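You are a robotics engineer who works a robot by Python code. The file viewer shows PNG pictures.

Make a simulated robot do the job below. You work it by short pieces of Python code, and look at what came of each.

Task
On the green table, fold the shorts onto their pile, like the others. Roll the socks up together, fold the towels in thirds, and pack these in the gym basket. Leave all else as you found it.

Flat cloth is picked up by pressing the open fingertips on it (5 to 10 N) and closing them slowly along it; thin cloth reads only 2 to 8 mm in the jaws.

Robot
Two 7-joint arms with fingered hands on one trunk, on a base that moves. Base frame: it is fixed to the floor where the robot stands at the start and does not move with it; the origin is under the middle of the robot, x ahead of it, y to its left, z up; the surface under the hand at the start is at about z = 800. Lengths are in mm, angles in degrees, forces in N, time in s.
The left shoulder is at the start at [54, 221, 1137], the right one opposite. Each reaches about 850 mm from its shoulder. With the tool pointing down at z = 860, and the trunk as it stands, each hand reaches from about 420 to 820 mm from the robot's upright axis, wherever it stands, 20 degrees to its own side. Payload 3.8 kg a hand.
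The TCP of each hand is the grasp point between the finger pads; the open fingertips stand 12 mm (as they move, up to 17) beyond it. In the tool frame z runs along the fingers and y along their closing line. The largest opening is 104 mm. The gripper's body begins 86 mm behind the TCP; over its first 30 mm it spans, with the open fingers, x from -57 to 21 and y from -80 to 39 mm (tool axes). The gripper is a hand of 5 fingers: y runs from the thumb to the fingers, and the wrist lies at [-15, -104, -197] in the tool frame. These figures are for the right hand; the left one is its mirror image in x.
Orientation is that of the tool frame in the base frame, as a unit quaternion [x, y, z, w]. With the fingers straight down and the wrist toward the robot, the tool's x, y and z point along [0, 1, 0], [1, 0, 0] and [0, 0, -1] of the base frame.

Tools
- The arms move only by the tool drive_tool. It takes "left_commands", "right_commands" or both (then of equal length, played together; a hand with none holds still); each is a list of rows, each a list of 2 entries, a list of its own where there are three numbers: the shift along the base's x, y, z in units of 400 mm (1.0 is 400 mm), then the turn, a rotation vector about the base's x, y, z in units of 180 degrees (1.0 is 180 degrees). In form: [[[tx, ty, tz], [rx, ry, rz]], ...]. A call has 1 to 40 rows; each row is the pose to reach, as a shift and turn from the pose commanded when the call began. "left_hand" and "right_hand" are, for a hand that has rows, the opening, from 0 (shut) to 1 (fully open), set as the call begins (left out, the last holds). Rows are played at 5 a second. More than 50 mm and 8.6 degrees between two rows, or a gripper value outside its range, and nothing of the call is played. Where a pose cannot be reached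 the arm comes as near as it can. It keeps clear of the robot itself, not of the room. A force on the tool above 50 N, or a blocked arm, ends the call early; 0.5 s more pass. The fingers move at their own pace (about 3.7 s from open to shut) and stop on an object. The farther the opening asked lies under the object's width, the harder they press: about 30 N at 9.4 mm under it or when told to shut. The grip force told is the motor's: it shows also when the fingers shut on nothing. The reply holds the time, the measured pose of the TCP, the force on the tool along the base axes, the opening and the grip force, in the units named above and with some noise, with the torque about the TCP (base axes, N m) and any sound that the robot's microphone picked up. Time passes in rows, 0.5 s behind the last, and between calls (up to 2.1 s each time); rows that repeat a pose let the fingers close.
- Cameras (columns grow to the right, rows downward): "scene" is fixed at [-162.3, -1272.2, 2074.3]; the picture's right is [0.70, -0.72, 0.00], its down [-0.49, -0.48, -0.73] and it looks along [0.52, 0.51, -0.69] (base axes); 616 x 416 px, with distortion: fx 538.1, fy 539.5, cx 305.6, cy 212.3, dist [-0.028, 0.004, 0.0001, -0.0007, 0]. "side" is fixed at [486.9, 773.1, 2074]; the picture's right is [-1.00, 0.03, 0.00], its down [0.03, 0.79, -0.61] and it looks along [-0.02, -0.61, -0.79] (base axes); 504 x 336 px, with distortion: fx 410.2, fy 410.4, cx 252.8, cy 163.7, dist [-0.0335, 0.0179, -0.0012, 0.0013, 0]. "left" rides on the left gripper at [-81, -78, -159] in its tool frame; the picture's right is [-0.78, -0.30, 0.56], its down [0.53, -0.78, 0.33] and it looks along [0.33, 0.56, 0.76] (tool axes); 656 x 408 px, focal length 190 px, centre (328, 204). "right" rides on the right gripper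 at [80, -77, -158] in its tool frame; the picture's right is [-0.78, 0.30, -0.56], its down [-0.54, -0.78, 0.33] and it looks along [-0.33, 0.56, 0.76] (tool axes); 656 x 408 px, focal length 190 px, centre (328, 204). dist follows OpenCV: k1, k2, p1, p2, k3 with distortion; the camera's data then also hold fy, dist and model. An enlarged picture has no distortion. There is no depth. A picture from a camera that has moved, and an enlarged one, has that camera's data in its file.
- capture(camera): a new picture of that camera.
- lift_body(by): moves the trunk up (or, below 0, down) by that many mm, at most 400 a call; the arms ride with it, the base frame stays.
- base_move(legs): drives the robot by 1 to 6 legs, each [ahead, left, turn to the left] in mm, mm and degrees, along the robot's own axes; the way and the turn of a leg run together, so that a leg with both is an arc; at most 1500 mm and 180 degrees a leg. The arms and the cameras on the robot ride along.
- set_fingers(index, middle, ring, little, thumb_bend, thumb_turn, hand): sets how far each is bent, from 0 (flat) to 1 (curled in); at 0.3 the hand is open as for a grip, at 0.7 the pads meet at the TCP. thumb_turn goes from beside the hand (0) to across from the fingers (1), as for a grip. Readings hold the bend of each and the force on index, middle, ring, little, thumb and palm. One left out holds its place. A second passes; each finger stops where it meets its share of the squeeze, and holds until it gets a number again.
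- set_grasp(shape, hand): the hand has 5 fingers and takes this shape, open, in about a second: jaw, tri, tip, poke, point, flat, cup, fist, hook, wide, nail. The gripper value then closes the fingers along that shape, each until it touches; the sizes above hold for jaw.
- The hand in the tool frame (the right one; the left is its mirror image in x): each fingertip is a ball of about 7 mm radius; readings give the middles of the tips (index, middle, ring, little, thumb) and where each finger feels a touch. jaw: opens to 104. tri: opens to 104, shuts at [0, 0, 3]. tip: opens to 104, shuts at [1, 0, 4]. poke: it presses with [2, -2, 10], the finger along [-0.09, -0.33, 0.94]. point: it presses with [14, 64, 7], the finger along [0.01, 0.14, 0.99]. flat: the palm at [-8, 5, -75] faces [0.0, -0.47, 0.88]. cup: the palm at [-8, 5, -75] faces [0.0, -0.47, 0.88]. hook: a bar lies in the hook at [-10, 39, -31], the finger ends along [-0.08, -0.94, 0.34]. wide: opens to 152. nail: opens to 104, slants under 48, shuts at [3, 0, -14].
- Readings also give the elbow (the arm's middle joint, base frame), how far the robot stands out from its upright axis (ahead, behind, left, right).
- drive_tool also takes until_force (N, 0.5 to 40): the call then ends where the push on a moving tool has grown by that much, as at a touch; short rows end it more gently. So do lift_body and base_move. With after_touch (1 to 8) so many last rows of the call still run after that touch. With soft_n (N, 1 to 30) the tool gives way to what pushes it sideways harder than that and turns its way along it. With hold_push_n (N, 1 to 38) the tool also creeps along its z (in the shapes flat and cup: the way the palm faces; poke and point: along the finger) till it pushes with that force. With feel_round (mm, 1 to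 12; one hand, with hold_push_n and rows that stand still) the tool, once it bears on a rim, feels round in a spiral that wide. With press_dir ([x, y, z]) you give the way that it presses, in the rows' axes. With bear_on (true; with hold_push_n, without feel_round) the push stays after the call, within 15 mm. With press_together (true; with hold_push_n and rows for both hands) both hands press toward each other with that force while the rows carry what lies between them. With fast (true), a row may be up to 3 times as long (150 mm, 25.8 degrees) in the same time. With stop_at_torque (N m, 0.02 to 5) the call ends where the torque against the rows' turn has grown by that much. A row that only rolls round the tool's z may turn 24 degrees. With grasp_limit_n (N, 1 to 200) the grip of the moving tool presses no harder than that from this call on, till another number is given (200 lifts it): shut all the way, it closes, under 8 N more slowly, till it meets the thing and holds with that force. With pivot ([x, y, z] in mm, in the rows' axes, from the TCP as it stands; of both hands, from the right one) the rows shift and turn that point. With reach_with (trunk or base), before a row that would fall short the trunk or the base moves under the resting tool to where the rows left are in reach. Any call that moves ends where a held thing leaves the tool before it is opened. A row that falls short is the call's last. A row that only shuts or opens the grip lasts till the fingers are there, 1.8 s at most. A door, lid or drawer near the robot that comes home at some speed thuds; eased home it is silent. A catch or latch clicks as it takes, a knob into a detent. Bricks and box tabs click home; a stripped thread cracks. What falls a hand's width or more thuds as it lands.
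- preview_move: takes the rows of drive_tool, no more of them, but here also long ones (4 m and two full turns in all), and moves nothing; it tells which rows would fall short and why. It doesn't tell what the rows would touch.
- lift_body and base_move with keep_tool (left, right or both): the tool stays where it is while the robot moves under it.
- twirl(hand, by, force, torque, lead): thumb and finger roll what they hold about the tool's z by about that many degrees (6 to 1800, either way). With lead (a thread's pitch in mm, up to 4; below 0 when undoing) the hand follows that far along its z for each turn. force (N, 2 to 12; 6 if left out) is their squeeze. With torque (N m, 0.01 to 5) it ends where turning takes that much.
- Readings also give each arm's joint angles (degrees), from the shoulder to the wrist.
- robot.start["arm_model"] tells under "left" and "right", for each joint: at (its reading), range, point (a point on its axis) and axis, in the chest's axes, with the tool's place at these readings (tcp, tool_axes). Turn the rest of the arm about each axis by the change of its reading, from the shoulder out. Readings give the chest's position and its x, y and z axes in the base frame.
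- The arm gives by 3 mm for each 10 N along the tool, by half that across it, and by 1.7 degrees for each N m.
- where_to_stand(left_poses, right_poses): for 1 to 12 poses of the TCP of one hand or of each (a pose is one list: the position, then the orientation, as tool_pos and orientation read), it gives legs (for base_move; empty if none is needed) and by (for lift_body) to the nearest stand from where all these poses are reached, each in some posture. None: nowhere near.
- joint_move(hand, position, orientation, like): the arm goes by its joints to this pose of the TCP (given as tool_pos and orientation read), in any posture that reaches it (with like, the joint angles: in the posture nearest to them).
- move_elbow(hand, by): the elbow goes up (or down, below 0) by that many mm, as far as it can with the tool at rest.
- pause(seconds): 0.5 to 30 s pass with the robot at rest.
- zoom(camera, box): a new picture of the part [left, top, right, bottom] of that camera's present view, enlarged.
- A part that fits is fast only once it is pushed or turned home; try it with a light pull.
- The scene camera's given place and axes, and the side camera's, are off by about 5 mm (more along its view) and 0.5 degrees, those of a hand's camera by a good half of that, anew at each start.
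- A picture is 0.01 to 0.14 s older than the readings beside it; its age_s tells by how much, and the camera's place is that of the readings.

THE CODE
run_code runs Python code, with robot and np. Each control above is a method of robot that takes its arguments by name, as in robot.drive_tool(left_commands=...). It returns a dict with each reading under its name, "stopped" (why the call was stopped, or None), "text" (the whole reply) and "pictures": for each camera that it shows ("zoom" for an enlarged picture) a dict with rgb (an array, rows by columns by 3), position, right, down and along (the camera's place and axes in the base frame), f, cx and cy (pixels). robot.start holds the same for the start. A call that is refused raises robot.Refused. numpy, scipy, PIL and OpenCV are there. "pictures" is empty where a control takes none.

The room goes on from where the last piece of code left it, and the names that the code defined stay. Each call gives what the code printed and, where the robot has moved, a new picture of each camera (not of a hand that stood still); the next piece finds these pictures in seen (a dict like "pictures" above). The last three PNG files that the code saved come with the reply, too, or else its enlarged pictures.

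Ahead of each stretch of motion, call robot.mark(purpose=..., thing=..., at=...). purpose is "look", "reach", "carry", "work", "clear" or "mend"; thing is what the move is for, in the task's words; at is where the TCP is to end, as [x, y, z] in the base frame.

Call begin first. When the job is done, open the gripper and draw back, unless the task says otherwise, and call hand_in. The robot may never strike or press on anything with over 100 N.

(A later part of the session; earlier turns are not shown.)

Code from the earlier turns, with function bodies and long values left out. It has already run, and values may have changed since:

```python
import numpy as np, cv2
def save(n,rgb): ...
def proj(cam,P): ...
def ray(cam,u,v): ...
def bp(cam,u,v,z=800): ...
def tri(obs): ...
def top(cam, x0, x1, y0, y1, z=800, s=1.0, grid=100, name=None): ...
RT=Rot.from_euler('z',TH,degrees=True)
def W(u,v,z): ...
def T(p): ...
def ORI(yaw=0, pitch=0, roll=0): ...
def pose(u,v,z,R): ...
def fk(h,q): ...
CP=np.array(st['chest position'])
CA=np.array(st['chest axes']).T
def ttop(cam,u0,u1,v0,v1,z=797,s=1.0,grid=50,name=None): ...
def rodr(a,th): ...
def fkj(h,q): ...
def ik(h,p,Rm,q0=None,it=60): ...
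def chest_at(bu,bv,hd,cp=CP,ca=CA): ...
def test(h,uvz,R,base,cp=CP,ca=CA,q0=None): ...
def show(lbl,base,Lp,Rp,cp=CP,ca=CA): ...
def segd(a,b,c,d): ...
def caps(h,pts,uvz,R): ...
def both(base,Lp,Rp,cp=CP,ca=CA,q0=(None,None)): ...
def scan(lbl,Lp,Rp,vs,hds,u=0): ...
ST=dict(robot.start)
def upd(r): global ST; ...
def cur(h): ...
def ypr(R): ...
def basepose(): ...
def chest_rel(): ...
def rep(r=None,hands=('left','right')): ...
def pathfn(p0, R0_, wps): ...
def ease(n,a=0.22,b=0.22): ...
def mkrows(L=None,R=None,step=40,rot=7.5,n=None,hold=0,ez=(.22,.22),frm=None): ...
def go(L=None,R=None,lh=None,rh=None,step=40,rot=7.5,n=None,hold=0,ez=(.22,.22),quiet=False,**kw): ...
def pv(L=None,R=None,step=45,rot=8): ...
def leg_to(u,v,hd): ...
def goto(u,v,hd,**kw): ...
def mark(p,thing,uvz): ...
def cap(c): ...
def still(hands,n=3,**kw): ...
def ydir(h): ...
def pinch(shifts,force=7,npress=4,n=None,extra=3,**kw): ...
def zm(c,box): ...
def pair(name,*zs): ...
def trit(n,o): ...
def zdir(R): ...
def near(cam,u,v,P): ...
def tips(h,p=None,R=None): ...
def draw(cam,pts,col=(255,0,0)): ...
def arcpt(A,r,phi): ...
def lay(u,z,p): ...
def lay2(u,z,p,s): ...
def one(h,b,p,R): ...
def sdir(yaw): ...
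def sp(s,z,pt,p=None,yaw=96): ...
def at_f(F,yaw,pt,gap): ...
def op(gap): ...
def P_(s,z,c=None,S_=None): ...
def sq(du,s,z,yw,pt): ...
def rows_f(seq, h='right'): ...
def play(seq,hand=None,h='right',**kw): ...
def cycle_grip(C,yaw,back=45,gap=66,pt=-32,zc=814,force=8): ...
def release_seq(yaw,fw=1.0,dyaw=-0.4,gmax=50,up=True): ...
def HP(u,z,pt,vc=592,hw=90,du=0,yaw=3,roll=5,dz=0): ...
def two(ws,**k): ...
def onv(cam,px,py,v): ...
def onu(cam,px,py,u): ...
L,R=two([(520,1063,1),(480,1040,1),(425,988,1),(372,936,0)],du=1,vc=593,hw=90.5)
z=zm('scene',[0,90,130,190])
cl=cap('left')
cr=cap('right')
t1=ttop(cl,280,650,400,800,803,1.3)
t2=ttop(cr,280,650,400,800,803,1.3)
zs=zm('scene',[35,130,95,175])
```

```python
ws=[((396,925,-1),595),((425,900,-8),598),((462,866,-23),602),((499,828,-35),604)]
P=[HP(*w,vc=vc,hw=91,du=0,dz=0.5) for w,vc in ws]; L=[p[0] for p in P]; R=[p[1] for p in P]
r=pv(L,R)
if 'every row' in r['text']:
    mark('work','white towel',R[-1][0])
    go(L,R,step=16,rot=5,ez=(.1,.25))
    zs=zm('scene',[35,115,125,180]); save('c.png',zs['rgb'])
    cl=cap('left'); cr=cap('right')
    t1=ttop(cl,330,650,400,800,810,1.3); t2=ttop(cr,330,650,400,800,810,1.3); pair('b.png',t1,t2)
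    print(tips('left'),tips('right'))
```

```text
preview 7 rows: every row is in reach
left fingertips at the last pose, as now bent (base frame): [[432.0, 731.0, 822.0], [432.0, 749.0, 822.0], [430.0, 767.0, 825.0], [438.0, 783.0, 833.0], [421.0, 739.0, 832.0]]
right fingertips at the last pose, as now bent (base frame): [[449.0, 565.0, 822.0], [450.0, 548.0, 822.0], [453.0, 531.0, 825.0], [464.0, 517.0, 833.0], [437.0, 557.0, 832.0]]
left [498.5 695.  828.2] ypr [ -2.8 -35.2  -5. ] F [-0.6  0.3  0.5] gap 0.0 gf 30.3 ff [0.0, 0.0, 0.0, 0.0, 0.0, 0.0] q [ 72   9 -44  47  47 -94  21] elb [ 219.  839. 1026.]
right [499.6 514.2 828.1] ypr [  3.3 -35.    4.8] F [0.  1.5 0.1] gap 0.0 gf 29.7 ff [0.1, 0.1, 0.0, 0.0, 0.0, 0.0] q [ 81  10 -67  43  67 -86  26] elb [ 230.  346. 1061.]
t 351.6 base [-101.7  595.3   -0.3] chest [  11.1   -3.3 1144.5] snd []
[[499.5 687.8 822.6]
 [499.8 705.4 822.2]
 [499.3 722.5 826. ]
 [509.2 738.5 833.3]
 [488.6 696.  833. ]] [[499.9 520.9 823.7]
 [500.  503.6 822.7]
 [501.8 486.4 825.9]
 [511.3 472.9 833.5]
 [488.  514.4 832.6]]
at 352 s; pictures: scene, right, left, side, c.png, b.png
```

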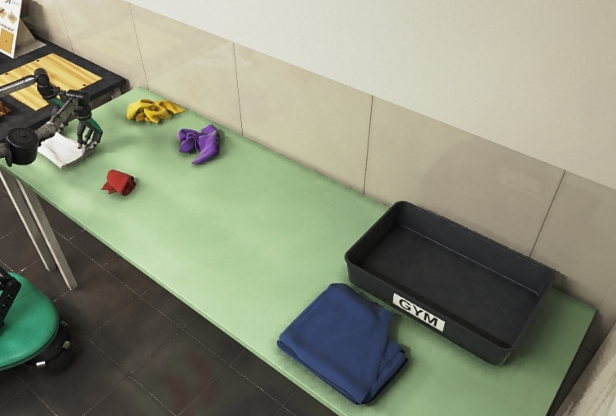

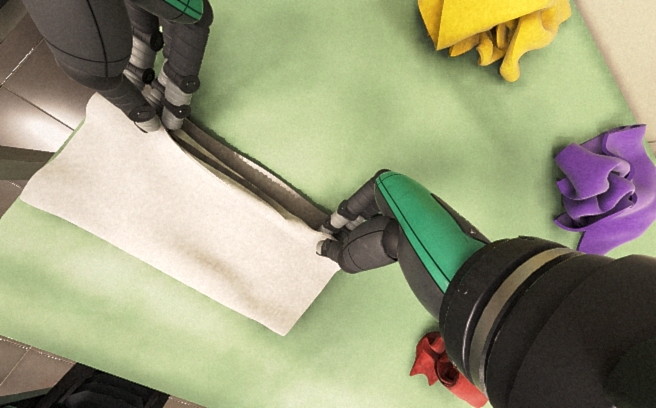

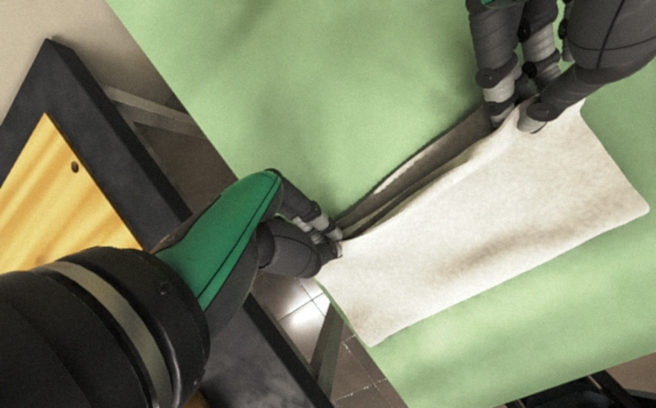

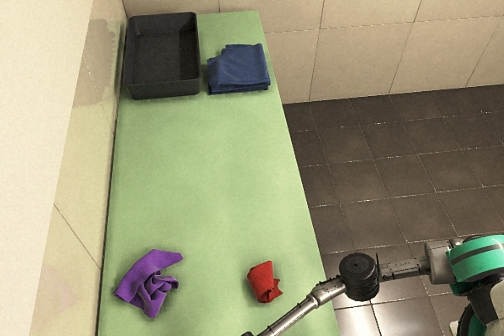

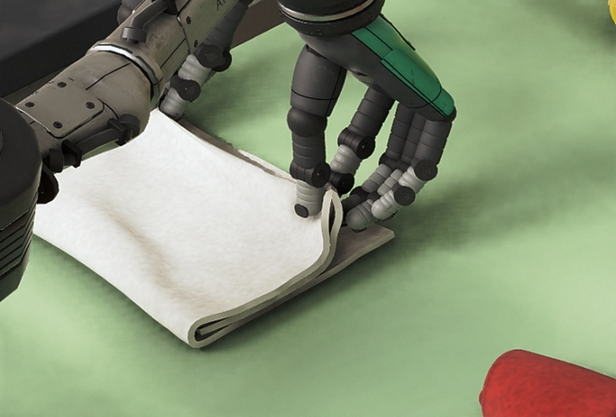

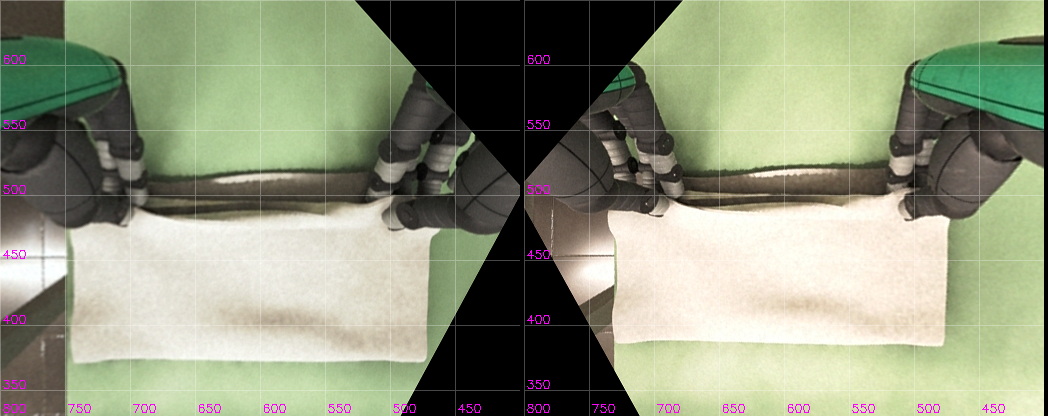

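```python
def at_t(h,Tp,yaw,pt,roll,gap):
    R=ORI(yaw,pt,roll); return (np.array(Tp,float)-(RT.inv()*R).apply([0,-(gap/2+7),3]),R)
def play2(seqL,seqR,lh=None,rh=None,**kw):
    a={}
    if seqL is not None:
        a['left_commands']=rows_f(seqL,'left')
        if lh is not None: a['left_hand']=lh
    if seqR is not None:
        a['right_commands']=rows_f(seqR,'right')
        if rh is not None: a['right_hand']=rh
    r=upd(robot.drive_tool(**a,**kw)); rep(r,[h for h,s in (('left',seqL),('right',seqR)) if s is not None]); return r
def brush_off(gmax=30,zlow=823,yaw0=0,extra=None):
    out={}
    for h,sg in (('left',-1),('right',1)):
        T0=tips(h)[4]; S=sdir(yaw0); seq=[]
        steps=[(0,0,-35),(1,0,-33),(4,-.15,-28),(10,-.45,-22),(18,-.75,-16),(27,-.95,-11),(36,-1,-7),(45,-.8,-4),(54,.4,-1),(62,2.5,2),(66,5,4)]
        for i,(s,k,pt) in enumerate(steps):
            gap=min(gmax,1+5.6*max(0,i-0.3)); p=T0+S*s; p[2]=T0[2]+k*(T0[2]-zlow)+(1 if h=='left' else 0)*min(1,i/4)
            seq.append(at_t(h,p,yaw0+3*sg,pt,5*sg,gap))
        out[h]=seq
    return out
o=brush_off()
for p,R in o['right']: print(np.round(p,1),ypr(R))
mark('clear','white towel',o['right'][-1][0])
play2(o['left'],o['right'],op(30),op(30))
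zs=zm('scene',[35,115,125,180]); save('c.png',zs['rgb'])
cl=cap('left'); cr=cap('right')
t1=ttop(cl,330,650,400,800,810,1.3); t2=ttop(cr,330,650,400,800,810,1.3); pair('b.png',t1,t2)
```

```text
[495.9 515.  830.8] [  3. -35.   5.]
[496.6 515.2 830. ] [  3. -33.   5.]
[496.2 515.3 828.1] [  3. -28.   5.]
[493.1 515.5 825.4] [  3. -22.   5.]
[488.  515.5 823.4] [  3. -16.   5.]
[481.8 515.6 822.5] [  3. -11.   5.]
[474.2 515.6 823.3] [ 3. -7.  5.]
[465.2 515.5 826.4] [ 3. -4.  5.]
[456.1 515.3 839.1] [ 3. -1.  5.]
[447.9 515.2 860.4] [3. 2. 5.]
[443.7 515.2 885.2] [3. 4. 5.]
left [444.5 695.9 889.1] ypr [-2.7  4.4 -4.7] F [-0.3  0.7  0.3] gap 30.0 gf 0.1 ff [0.0, 0.1, 0.0, 0.1, 0.0, 0.1] q [ 48  35 -42 113  27 -83  48] elb [124. 962. 958.]
right [443.1 514.  884.6] ypr [2.8 4.1 4.9] F [-0.3  0.4  0. ] gap 30.4 gf 0.1 ff [0.1, 0.1, 0.1, 0.1, 0.1, 0.0] q [ 71  42 -70 111  37 -74  66] elb [ 160.  195. 1038.]
t 354.6 base [-101.7  595.3   -0.3] chest [  10.8   -3.7 1144.7] snd []
at 355 s; pictures: scene, right, left, side, c.png, b.png
```

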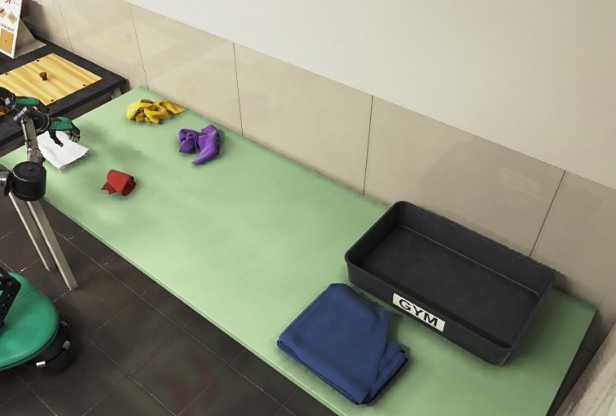

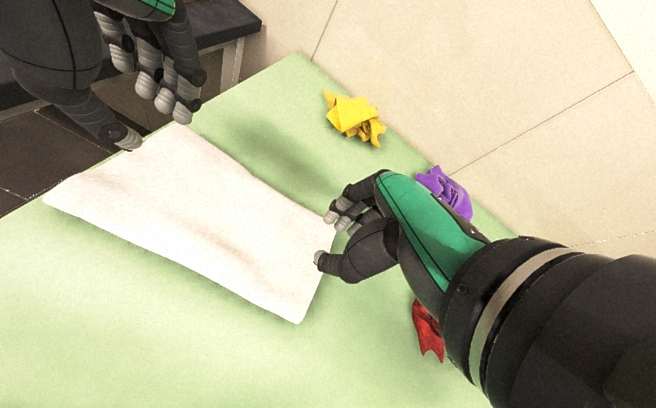

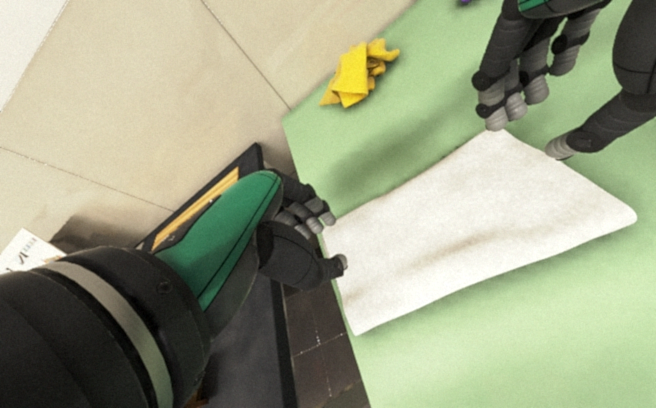

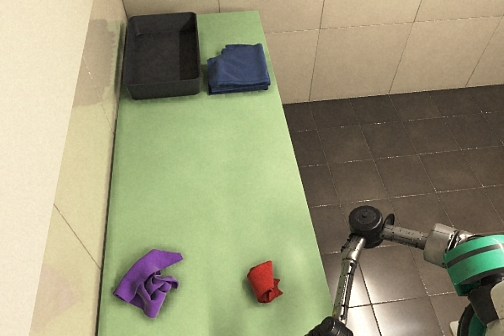

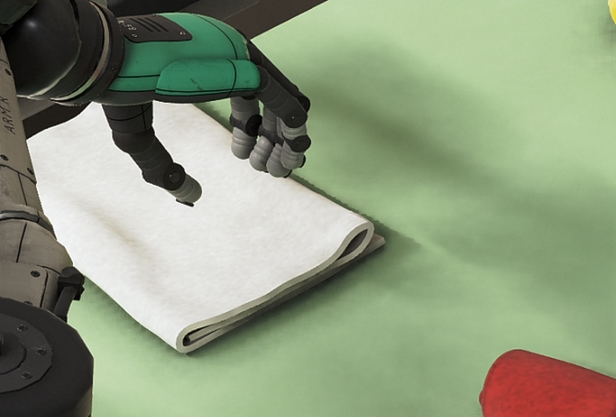

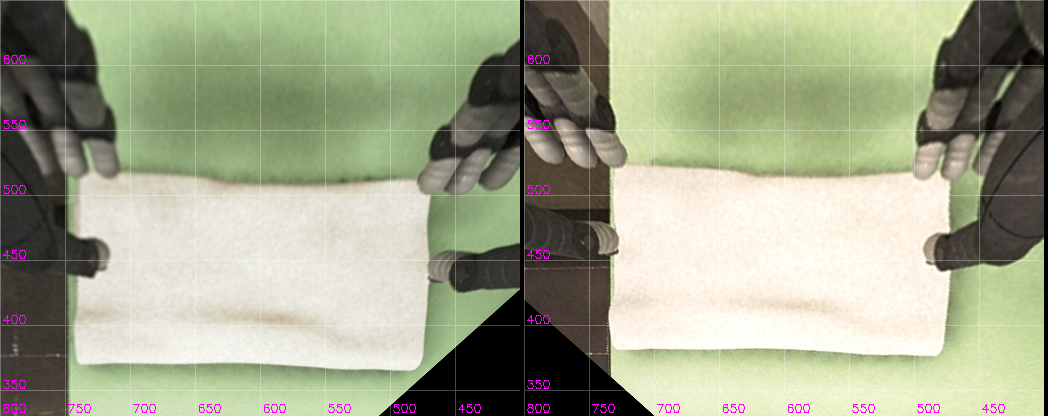

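```python
zy1=zm('scene',[118,88,194,134]); zy2=zm('left',[305,25,415,115]); zy3=zm('right',[305,75,405,160])
pair('a.png',zy1,zy2); 
zp1=zm('side',[100,240,200,330]); zp2=zm('scene',[166,117,236,172]); zp3=zm('right',[395,150,495,235])
pair('b.png',zy3,zp3); pair('c.png',zp1,zp2)
```

```text
at 355 s; pictures: a.png, b.png, c.png
```

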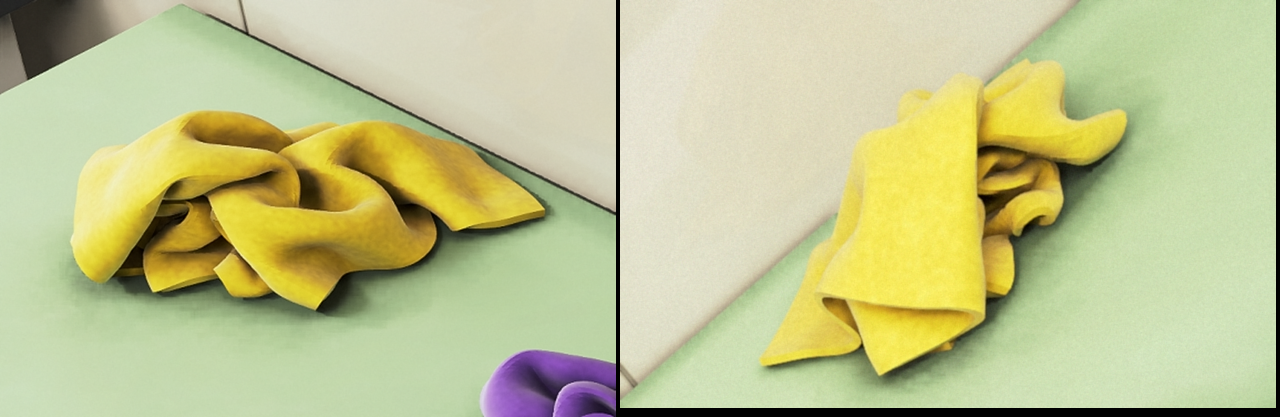

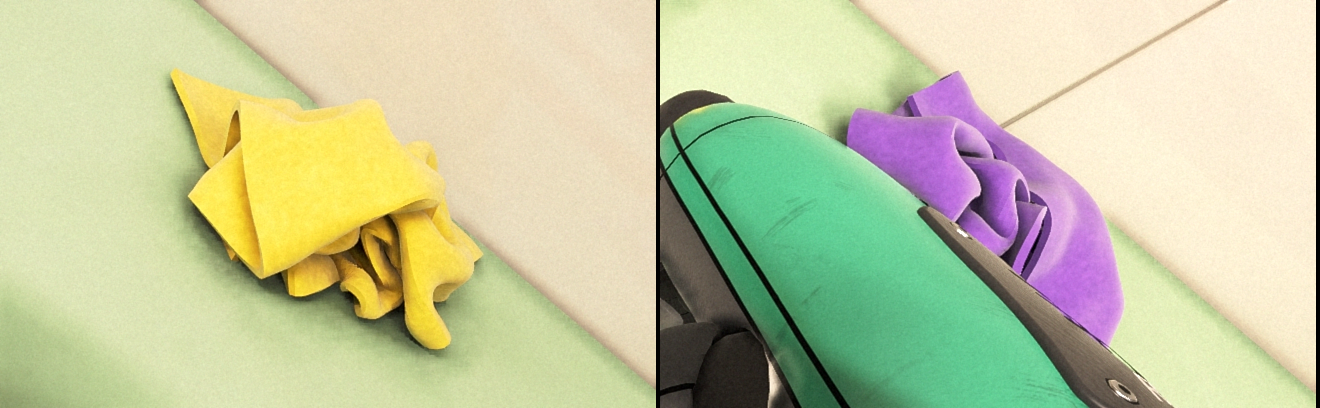

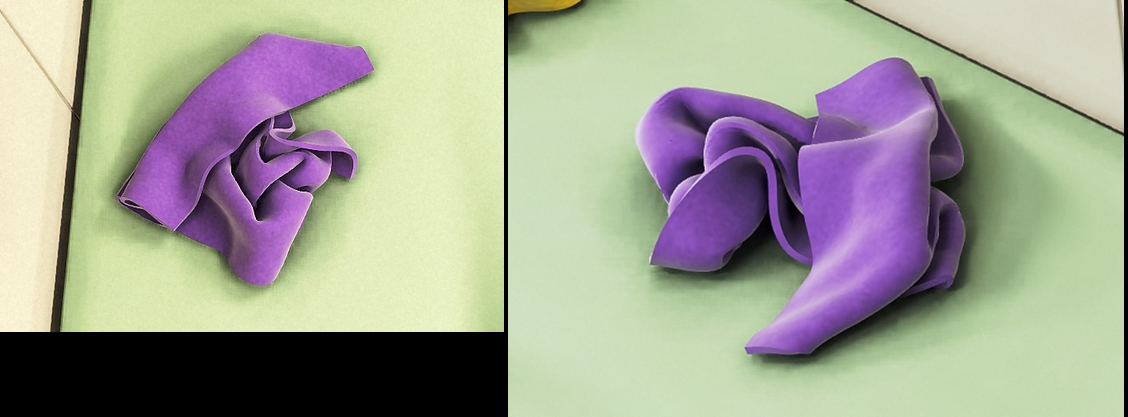

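```python
Y={}
for n,(l,r_) in dict(A=((762-620,363),(175,69)),k1=((860-620,345),(209,166)),k2=((820-620,293),(240,102)),k3=((985-620,313),(263,278)),B=((880-620,375),(189,197)),e=((982-620,80),(440,203)),tipR=((1126-620,118),(440,349))).items():
    Y[n]=trit(n,[(zy2,*l),(zy3,*r_)])
ch=['A','k1','k2','k3','B']; print([round(np.linalg.norm(Y[a]-Y[b])) for a,b in zip(ch,ch[1:])])
for n,(x,y) in dict(C=(545,210),C2=(455,231),D=(318,308),k3=(100,281),B=(73,243),d2=(153,291),d3=(215,268)).items(): print(n,T(bp(zy1,x,y,803)))
t1=ttop(zy2,700,980,380,700,815,2,grid=50); t2=ttop(zy3,700,980,380,700,815,2,grid=50); pair('b.png',t1,t2)
```

```text
A [926.5 633.4 771.2] [array([-0.4, -0.6]), array([-0.5,  0.6])]
k1 [823.5 584.4 792.6] [array([0.3, 0.6]), array([ 0.3, -0.5])]
k2 [829.7 588.7 825.9] [array([0.3, 0.7]), array([ 0.4, -0.7])]
k3 [760.8 533.  798.7] [array([0.3, 0.7]), array([ 0.4, -0.7])]
B [810.1 584.2 779.1] [array([0. , 0.1]), array([ 0. , -0.2])]
e [818.5 481.4 857.3] [array([1. , 2.4]), array([ 1.5, -1.8])]
tipR [797.2 432.5 809.9] [array([1.1, 2.7]), array([ 1.6, -1.9])]
[116, 34, 93, 74]
C [925.1 386.6 803. ]
C2 [881.6 408.4 803. ]
D [789.3 408.6 803. ]
k3 [734.1 516.4 803. ]
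B [747.5 556.3 803. ]
d2 [745.6 487.5 803. ]
d3 [779.5 479.4 803. ]
at 355 s; pictures: b.png
```

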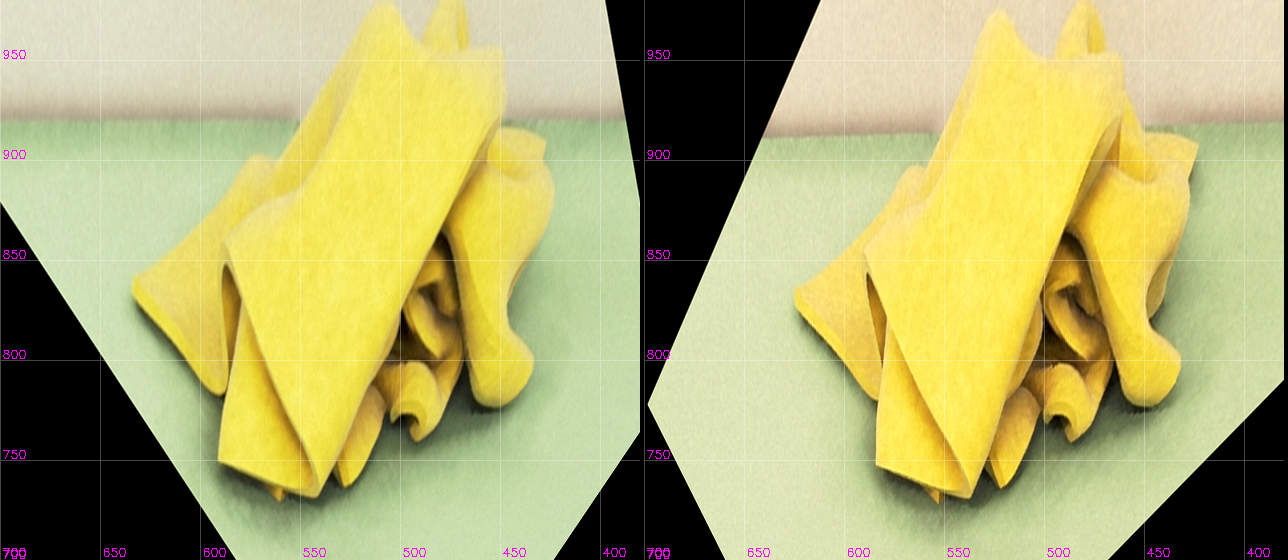

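```python
sc=cap('scene'); zz=zm('scene',[0,170,180,380]); save('a.png',zz['rgb'])
print(T(bp(sc,72,288,0)),T(bp(sc,50,268,0)))
print({k:v for k,v in ST.items() if 'stand' in k.lower() or 'out' in k.lower() or 'reach' in k.lower()})
print([k for k in ST])
for b in [(10,400,0),(-20,400,0),(0,350,0),(0,300,0),(0,250,0)]:
    print(b,[one('left',b,(770,583,815),ORI(y,p,-5)) for y,p in [(-15,10),(-15,20),(-15,30),(0,20),(-30,20)]])
```

```text
[281.3 674.2   0. ] [284.6 873.4   0. ]
{'stands out': [610.0, 370.0, 450.0, 470.0], "left joints allow a turn about the tool's z of": [210.0, -50.0], "right joints allow a turn about the tool's z of": [120.0, -210.0], 'right hand out of reach, approached as far as the arm can': 'row 1'}
['stopped', 'text', 'clock', 'left_tool_pos', 'left_orientation', 'left_force', 'left_moment', 'left_finger_gap', 'left_gripper_force', 'left_shape', 'left_bend', 'left_finger forces', 'left_fingertips', 'left_joint angles', 'left_elbow', 'right_tool_pos', 'right_orientation', 'right_force', 'right_moment', 'right_finger_gap', 'right_gripper_force', 'right_shape', 'right_bend', 'right_finger forces', 'right_fingertips', 'right_joint angles', 'right_elbow', 'trunk travel left (down, up)', 'robot x, y, heading', 'stands out', 'chest position', 'chest axes', 'pictures', 'arm_model', "left joints allow a turn about the tool's z of", "right joints allow a turn about the tool's z of", 'stopped in row 9 (left hand)', 'left_mean force', 'right_mean force', 'right_touch', 'right_still pressing with', 'stopped in row 8 (left hand)', 'right hand out of reach, approached as far as the arm can', 'cut short']
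(10, 400, 0) [(39, 989), (43, 963), (45, 932), (42, 963), (35, 963)]
(-20, 400, 0) [None, (33, 963), (41, 932), (37, 963), None]
(0, 350, 0) [(28, 989), (43, 963), (46, 932), (44, 963), (9, 963)]
(0, 300, 0) [(11, 989), (37, 963), (44, 932), (46, 963), None]
(0, 250, 0) [None, (25, 963), (35, 932), (44, 963), None]
at 355 s; pictures: a.png
```

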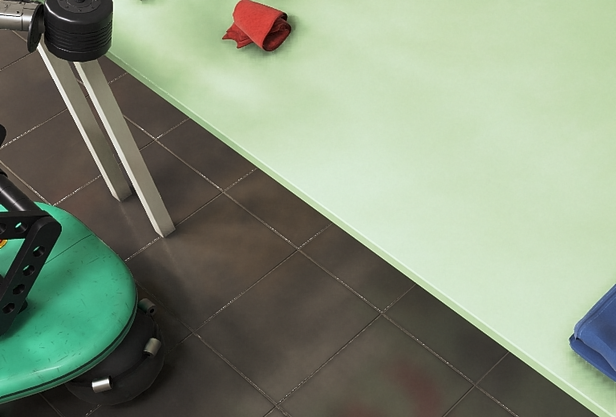

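```python
b=np.array(basepose()[:2])
for (x,y,zv) in [(136,290,250),(125,270,250),(60,215,250),(125,330,250),(70,375,250),(0,400,250),(165,350,100),(150,390,60),(100,402,60),(146,305,190)]:
    p=T(bp(zz,x,y,zv)); print((x,y),p,p[:2]-b,np.round(np.linalg.norm(p[:2]-b)))
```

```text
(136, 290) [ 91.3 357.1 250. ] [ 193.1 -238.2] 307.0
(125, 270) [105.6 420.4 250. ] [ 207.3 -174.9] 271.0
(60, 215) [ 99.1 665.5 250. ] [200.8  70.2] 213.0
(125, 330) [ 22.6 288.2 250. ] [ 124.3 -307.1] 331.0
(70, 375) [-101.6  280.   250. ] [   0.1 -315.3] 315.0
(0, 400) [-214.1  334.1  250. ] [-112.4 -261.2] 284.0
(165, 350) [ 73.2 303.6 100. ] [ 174.9 -291.7] 340.0
(150, 390) [  4.1 274.9  60. ] [ 105.9 -320.4] 337.0
(100, 402) [-77.8 331.7  60. ] [  24.  -263.6] 265.0
(146, 305) [ 95.2 359.6 190. ] [ 196.9 -235.7] 307.0
at 355 s; pictures: none, as the robot has not moved
```

```python
mark('reach','yellow towel',(720,600,880))
goto(0,350,0)
tg=((715,605,872),ORI(-15,18,-5))
pv([tg],None)
go([tg],None,lh=op(36),step=35)
cl=cap('left'); cr=cap('right')
Bp=W(775,570,815)
def zat(cam,c,P,w=120,h=None):
    h=h or w*0.75; x,y=proj(c,W(*P)); H,Wd=c['rgb'].shape[:2]
    x0=int(np.clip(x-w/2,0,Wd-w)); y0=int(np.clip(y-h/2,0,H-h)); return zm(cam,[x0,y0,x0+int(w),y0+int(h)])
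za=zat('left',cl,(790,570,815),200); zb=zat('right',cr,(790,540,815),130); pair('a.png',za,zb)
```

```text
left [543.9 447.  888. ] ypr [-3.1  4.1 -4.6] F [-0.2  0.4  0. ] gap 30.0 gf 0.1 ff [0.0, 0.0, 0.1, 0.1, 0.0, 0.0] q [ 48  35 -42 113  27 -83  48] elb [225. 717. 958.]
right [541.7 265.7 884. ] ypr [2.6 4.  4.8] F [-0.4 -0.1 -0.2] gap 30.4 gf 0.1 ff [0.0, 0.0, 0.0, 0.1, 0.1, 0.0] q [ 71  42 -70 111  37 -74  66] elb [ 256.  -51. 1038.]
t 356.8 base [ -3.7 345.6  -0.5] chest [  11.6    0.5 1144.6] snd []
preview 7 rows: every row is in reach
left fingertips at the last pose, as now bent (base frame): [[675.0, 660.0, 876.0], [678.0, 677.0, 874.0], [680.0, 694.0, 877.0], [681.0, 710.0, 887.0], [634.0, 672.0, 862.0]]
left [714.4 604.8 872.3] ypr [-15.1  18.1  -4.9] F [0.  0.3 0.3] gap 34.4 gf 0.1 ff [0.1, 0.1, 0.0, 0.1, 0.0, 0.0] q [ 56  37 -35  71  56 -44  -1] elb [244. 729. 991.]
t 359.5 base [ -3.9 346.   -0.4] chest [  11.2    1.4 1144.7] snd []
at 360 s; pictures: scene, right, left, side, a.png
```

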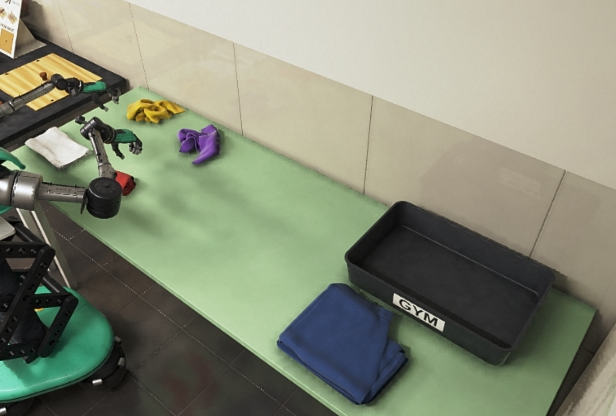

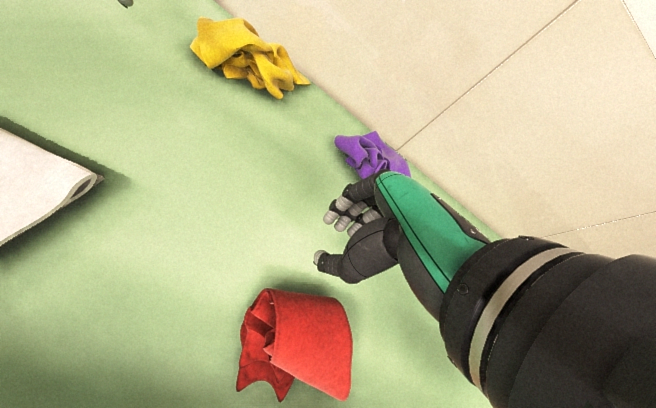

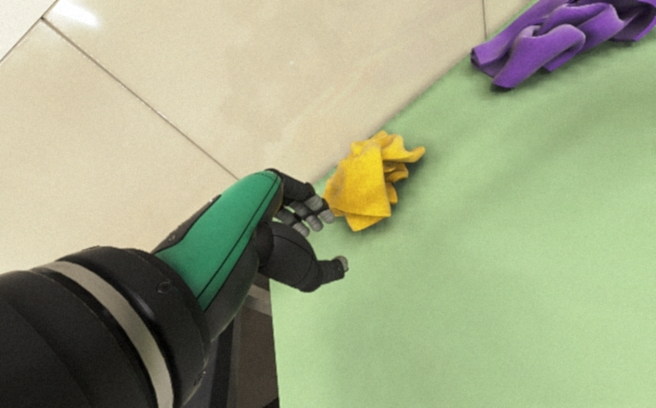

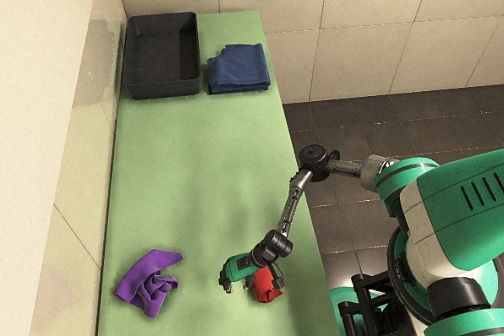

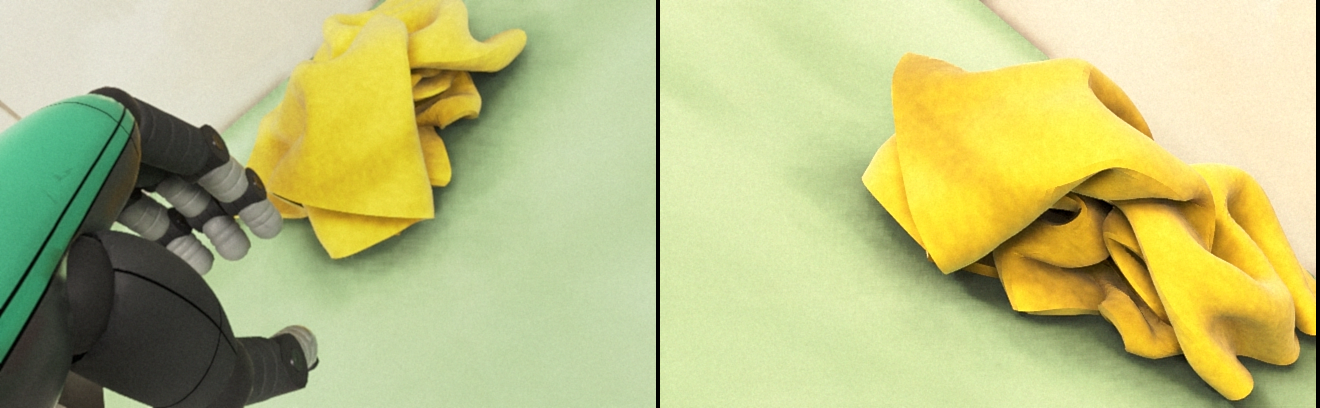

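```python
za2=zm('left',[325,180,415,240]); zb2=zm('right',[182,25,252,85]); pair('a.png',za2,zb2)
zs=zm('scene',[120,95,160,130]); save('b.png',zs['rgb'])
Bq=trit('B',[(za,333,258),(zb,863-660,178)]); K3=trit('k3',[(za,433,218),(zb,945-660,272)])
trit('B3',[(za,333,258),(zb,863-660,178),(zy3,189,197),(zy2,260,375)]); trit('k3',[(za,433,218),(zb,945-660,272),(zy3,263,278),(zy2,365,313)])
trit('k2',[(za,273,194),(zb,908-660,55)])
```

```text
B [779.5 586.9 794.6] [array([-0.7, -1.6]), array([-2. ,  1.3])]
k3 [752.8 533.9 801.3] [array([-1.2, -2.6]), array([-3. ,  2.1])]
B3 [778.3 585.9 796.7] [array([-0.1, -3.4]), array([-1.8, -1.6]), array([-4.3, -2. ]), array([ 3.6, -0.3])]
k3 [752.8 534.1 802.6] [array([-2.3, -3.8]), array([-3.3, -1.1]), array([-1. ,  0.4]), array([2.7, 1.4])]
k2 [810.1 590.4 832.3] [array([-0.6, -1.2]), array([-1.4,  1.5])]
at 360 s; pictures: a.png, b.png
```

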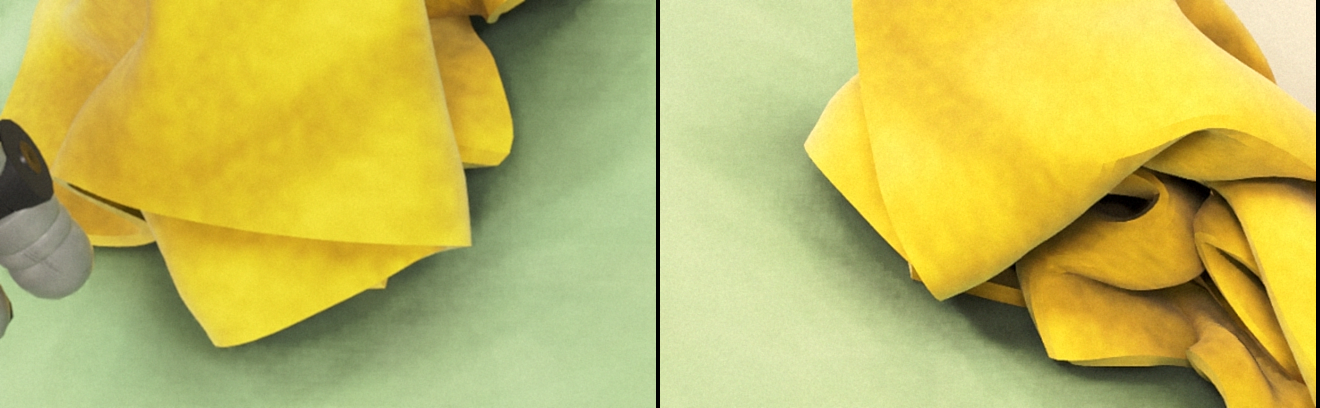

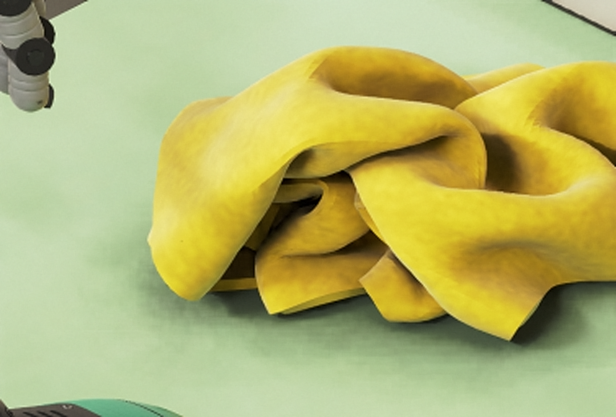

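```python
Rg=ORI(-18,14,-4)
way=[((758,562,866),Rg),((776,547,840),Rg),((779,546,820),Rg)]
pv(way,None); print(tips('left',way[-1][0],Rg))
mark('reach','yellow towel',way[-1][0])
go(way,None,lh=op(48),step=20,quiet=True)
go([((777,546,817),ORI(-18,9,-4))],None,lh=0.,n=9,hold=1,ez=(0,0))
cl=cap('left'); cr=cap('right')
za=zat('left',cl,(790,550,815),200); zb=zat('right',cr,(790,540,825),130); pair('a.png',za,zb)
```

```text
preview 3 rows: every row is in reach
left fingertips at the last pose, as now bent (base frame): [[748.0, 606.0, 823.0], [751.0, 622.0, 821.0], [754.0, 640.0, 824.0], [757.0, 655.0, 835.0], [701.0, 622.0, 811.0]]
[[801.  532.6 822.7]
 [806.5 548.6 821.3]
 [810.5 565.6 823.5]
 [814.8 581.2 835. ]
 [756.3 552.5 811.4]]
left [780.2 545.  828.4] ypr [-18.   12.9  -3.9] F [-0.6  4.5 20.1] gap 23.2 gf 0.0 ff [0.1, 0.0, 0.0, 0.1, 0.1, 0.0] q [ 80   8 -35  10  66 -37 -35] elb [ 333.  589. 1072.]
t 363.5 base [ -3.8 346.1  -0.4] chest [   7.7    1.  1145.2] snd []
at 364 s; pictures: scene, left, side, a.png
```

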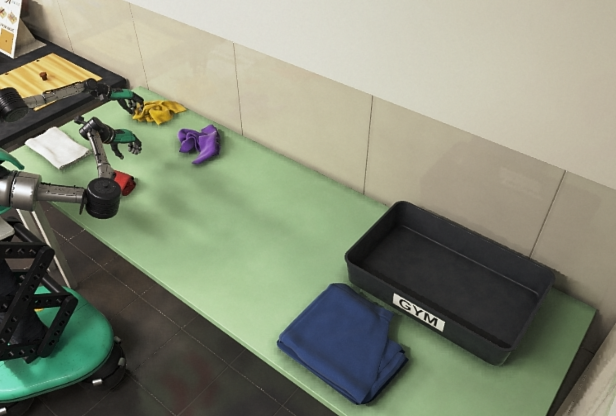

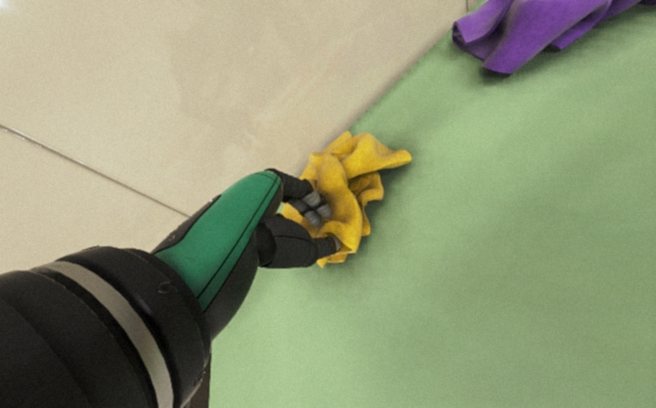

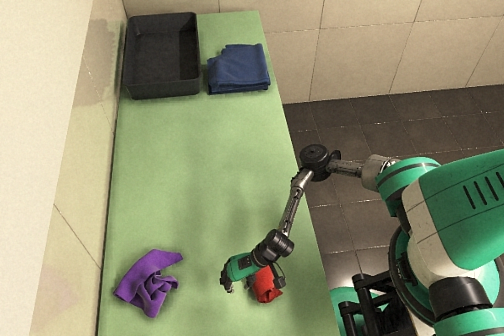

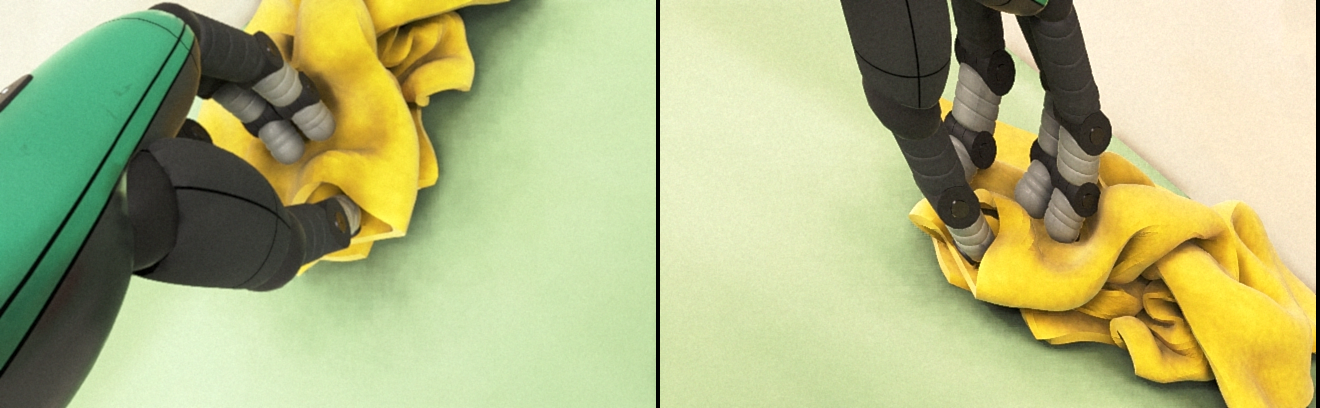

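```python
print(ST['text'][:600])
r=still(['left'],7,hold_push_n=6,left_hand=0.0); rep(r,['left']); print(ST['left_bend'],ST['left_fingertips'])
cl=cap('left'); cr=cap('right')
za=zat('left',cl,(790,550,815),200); zb=zat('right',cr,(790,540,825),130); pair('a.png',za,zb)
```

```text
clock: 363.5
left_tool_pos: [725.4, 616.0, 828.4]
left_orientation: [0.773, 0.624, 0.044, 0.109]
left_force: [-1.0, 4.4, 20.1]
left_moment: [-0.21, -0.62, 0.04]
left_finger_gap: 23.2
left_gripper_force: 0.0
left_shape: jaw
left_bend: [0.52, 0.53, 0.7, 0.71, 0.73, 1.0]
left_finger forces: [0.1, 0.0, 0.0, 0.1, 0.1, 0.0]
left_fingertips: [[-6.4, 31.1, 3.9], [11.1, 29.5, 3.7], [28.0, 6.3, 0.3], [42.6, 3.9, -12.1], [-1.2, -7.8, 2.6]]
left_joint angles: [80.5, 8.1, -35.4, 10.4, 66.1, -36.6, -34.6]
left_elbow: [275.9, 618.1, 1072.0]
left hand out of reach, approached as far as the arm can: row 7 (row
left [779.3 545.1 831. ] ypr [-17.8  12.3  -4. ] F [ 3.2  0.6 11.7] gap 18.4 gf 29.9 ff [0.1, 0.0, 0.0, 0.0, 0.0, 0.0] q [ 85   5 -33   1  68 -36 -40] elb [ 339.  576. 1095.]
t 365.3 base [ -3.9 346.   -0.5] chest [   9.4    1.3 1145.3] snd []
[0.54, 0.54, 0.6, 0.58, 0.7, 1.0] [[-6.7, 27.8, 2.9], [10.5, 29.1, 2.6], [27.5, 21.8, -0.6], [41.4, 25.6, -12.5], [-2.0, 15.4, -2.5]]
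at 365 s; pictures: scene, side, a.png
```

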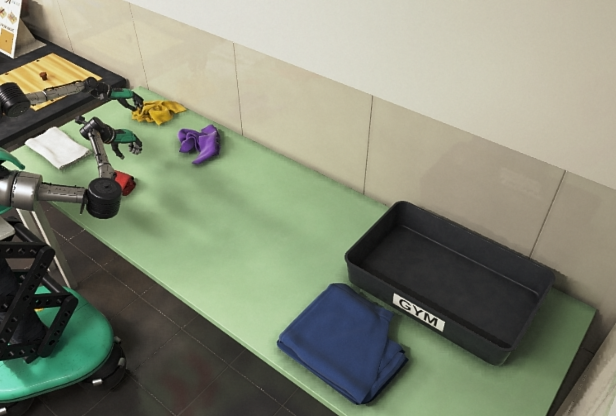

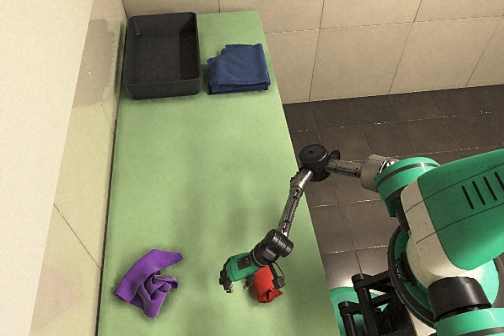

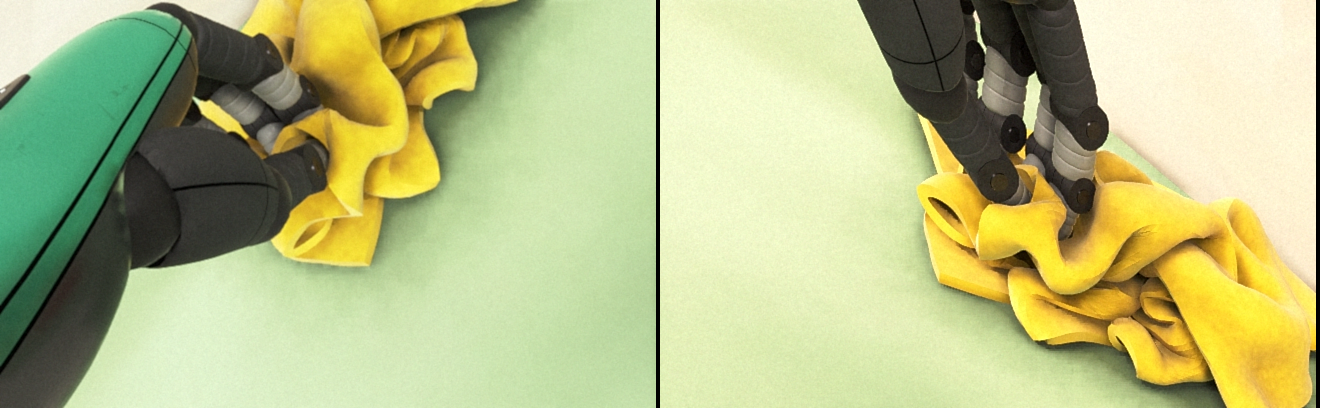

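```python
way=[((762,545,870),ORI(-18,17,-4)),((735,535,1000),ORI(-18,28,-4)),((700,510,1130),ORI(-18,38,-4)),((660,470,1230),ORI(-18,45,-4))]
r=pv(way,None)
mark('carry','yellow towel',way[-1][0])
go(way,None,step=36,hold=1)
cl=cap('left'); cr=cap('right'); sc=cap('scene')
za=zat('scene',sc,(660,470,1020),220,170); save('a.png',za['rgb'])
```

```text
preview 12 rows: left hand would fall short: row 1, 2, 3, 4, 5, 6, 7, 8, 9, 10, 11, 12 (row 1: joint 4 at its end (1 is at the shoulder); short by 18.0 mm and 2.0 degrees; another posture of the arm reaches the last pose; with reach_with the robot looks for a place from which the rows are in reach)
left fingertips at the last pose, as now bent (base frame): [[628.0, 521.0, 1239.0], [632.0, 537.0, 1238.0], [628.0, 556.0, 1234.0], [627.0, 571.0, 1245.0], [615.0, 528.0, 1234.0]]
left [779.  545.  831.1] ypr [-17.9  12.3  -4. ] F [ 3.   0.9 11.7] gap 18.4 gf 29.8 ff [0.0, 0.1, 0.0, 0.0, 0.0, 0.0] q [ 85   5 -33   1  68 -36 -40] elb [ 339.  576. 1095.]
t 365.5 base [ -3.9 346.   -0.5] chest [   9.5    1.2 1145.3] snd []
at 366 s; pictures: scene, side, a.png
```

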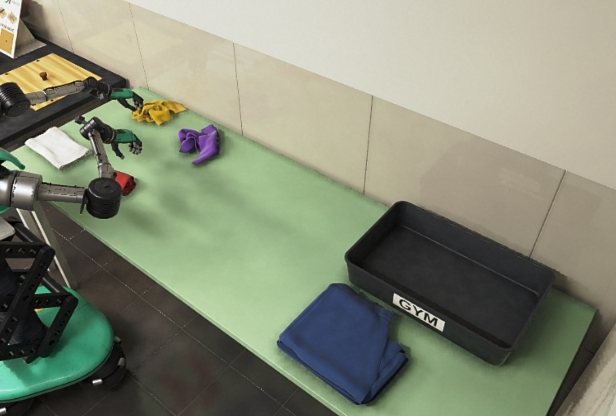

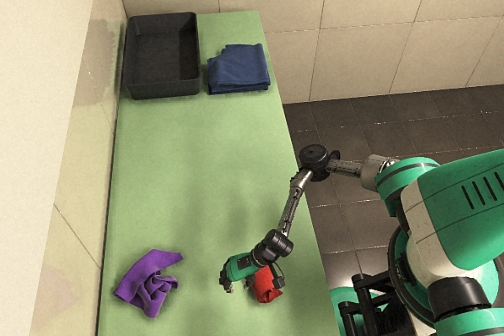

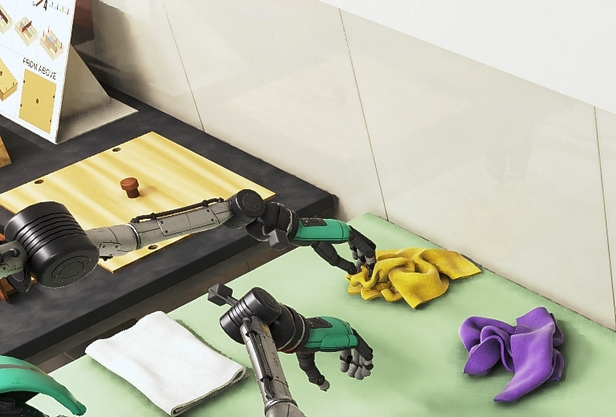

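```python
print(CP,CA)
mark('carry','yellow towel',(779,545,950))
r=upd(robot.lift_body(by=120)); rep(r); print(r['text'][-400:]); print(chest_rel())
```

```text
[  14.5    0.2 1142.6] [[ 1.   0.   0.2]
 [ 0.   1.   0. ]
 [-0.2 -0.   1. ]]
left [776.8 544.9 833. ] ypr [-18.   11.6  -3.9] F [0.2 0.7 7.6] gap 17.6 gf 30.4 ff [0.0, 0.0, 0.0, 0.0, 0.0, 0.0] q [ 80   9 -40  11  69 -38 -33] elb [ 331.  590. 1079.]
right [540.1 267.1 891. ] ypr [2.6 4.1 4.8] F [-0.3  0.1 -0.2] gap 30.4 gf 0.0 ff [0.1, 0.0, 0.0, 0.1, 0.0, 0.1] q [ 70  42 -70 111  37 -74  66] elb [ 254.  -49. 1046.]
t 366.4 base [ -3.8 346.1  -0.4] chest [   7.7    1.2 1152.4] snd []
2.8, 24.7, -12.3], [-0.1, -23.2, 3.1]]
right_joint angles: [70.5, 41.6, -70.4, 110.7, 36.6, -74.2, 65.6]
right_elbow: [257.8, -25.0, 1046.0]
trunk travel left (down, up): [-224.0, 233.0]
robot x, y, heading: [-36.4, 344.2, 5.0]
stands out: [840.0, 380.0, 330.0, 460.0]
chest position: [-28.8, 346.1, 1152.4]
chest axes: [[0.9865, 0.0838, -0.1404], [-0.0846, 0.9964, 0.0003], [0.1399, 0.0116, 0.9901]]
(array([   7.7,    1.2, 1152.4]), array([[ 1. ,  0. ,  0.1],
       [-0. ,  1. , -0. ],
       [-0.1,  0. ,  1. ]]))
at 366 s; pictures: scene, right, side
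```

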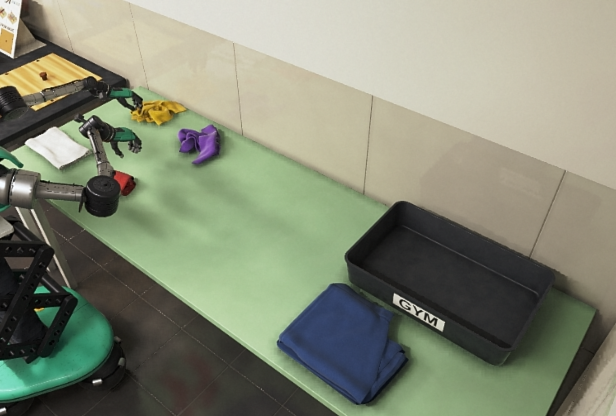

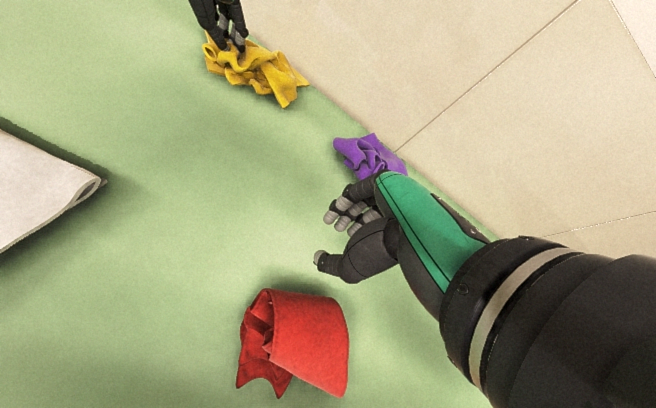

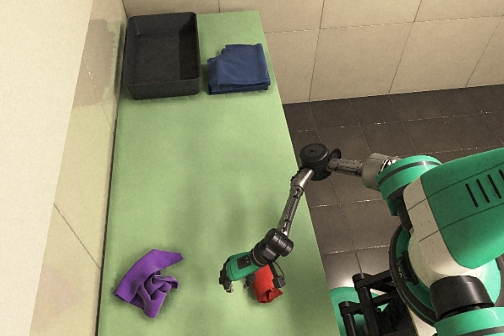

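```python
print(r['stopped'], '|', r['text'][:200]); print([l for l in r['text'].split('\n') if 'short' in l or 'reach' in l])
q=np.array(ST['left_joint angles'],float)
for j4 in (0,5,10,12,15,20,30):
    qq=q.copy(); qq[3]=j4; pp,RR,pts,J=fkj('left',qq); print(j4,np.round(np.linalg.norm(pts[5]-pts[1]),1),np.round(np.linalg.norm(pts[6]-pts[1]),1))
pv(way,None)
pv([((740,545,870),ORI(-18,17,-4))],None,step=15)
```

```text
None | clock: 366.4
left_tool_pos: [722.1, 615.6, 833.0]
left_orientation: [0.774, 0.624, 0.037, 0.1]
left_force: [0.1, 0.7, 7.6]
left_moment: [-0.09, -0.22, 0.01]
left_finger_gap: 17.6
left_gripper_force: 3
['left hand out of reach, approached as far as the arm can: row 1']
0 620.0 664.4
5 621.9 666.8
10 622.8 668.0
12 622.8 668.1
15 622.4 667.9
20 620.8 666.5
30 614.2 660.1
preview 12 rows: every row is in reach
left fingertips at the last pose, as now bent (base frame): [[631.0, 521.0, 1243.0], [635.0, 538.0, 1241.0], [632.0, 556.0, 1237.0], [630.0, 572.0, 1249.0], [618.0, 528.0, 1237.0]]
preview 5 rows: every row is in reach
left fingertips at the last pose, as now bent (base frame): [[709.0, 601.0, 870.0], [713.0, 618.0, 869.0], [709.0, 637.0, 869.0], [714.0, 651.0, 881.0], [695.0, 609.0, 872.0]]
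at 366 s; pictures: scene, side
```

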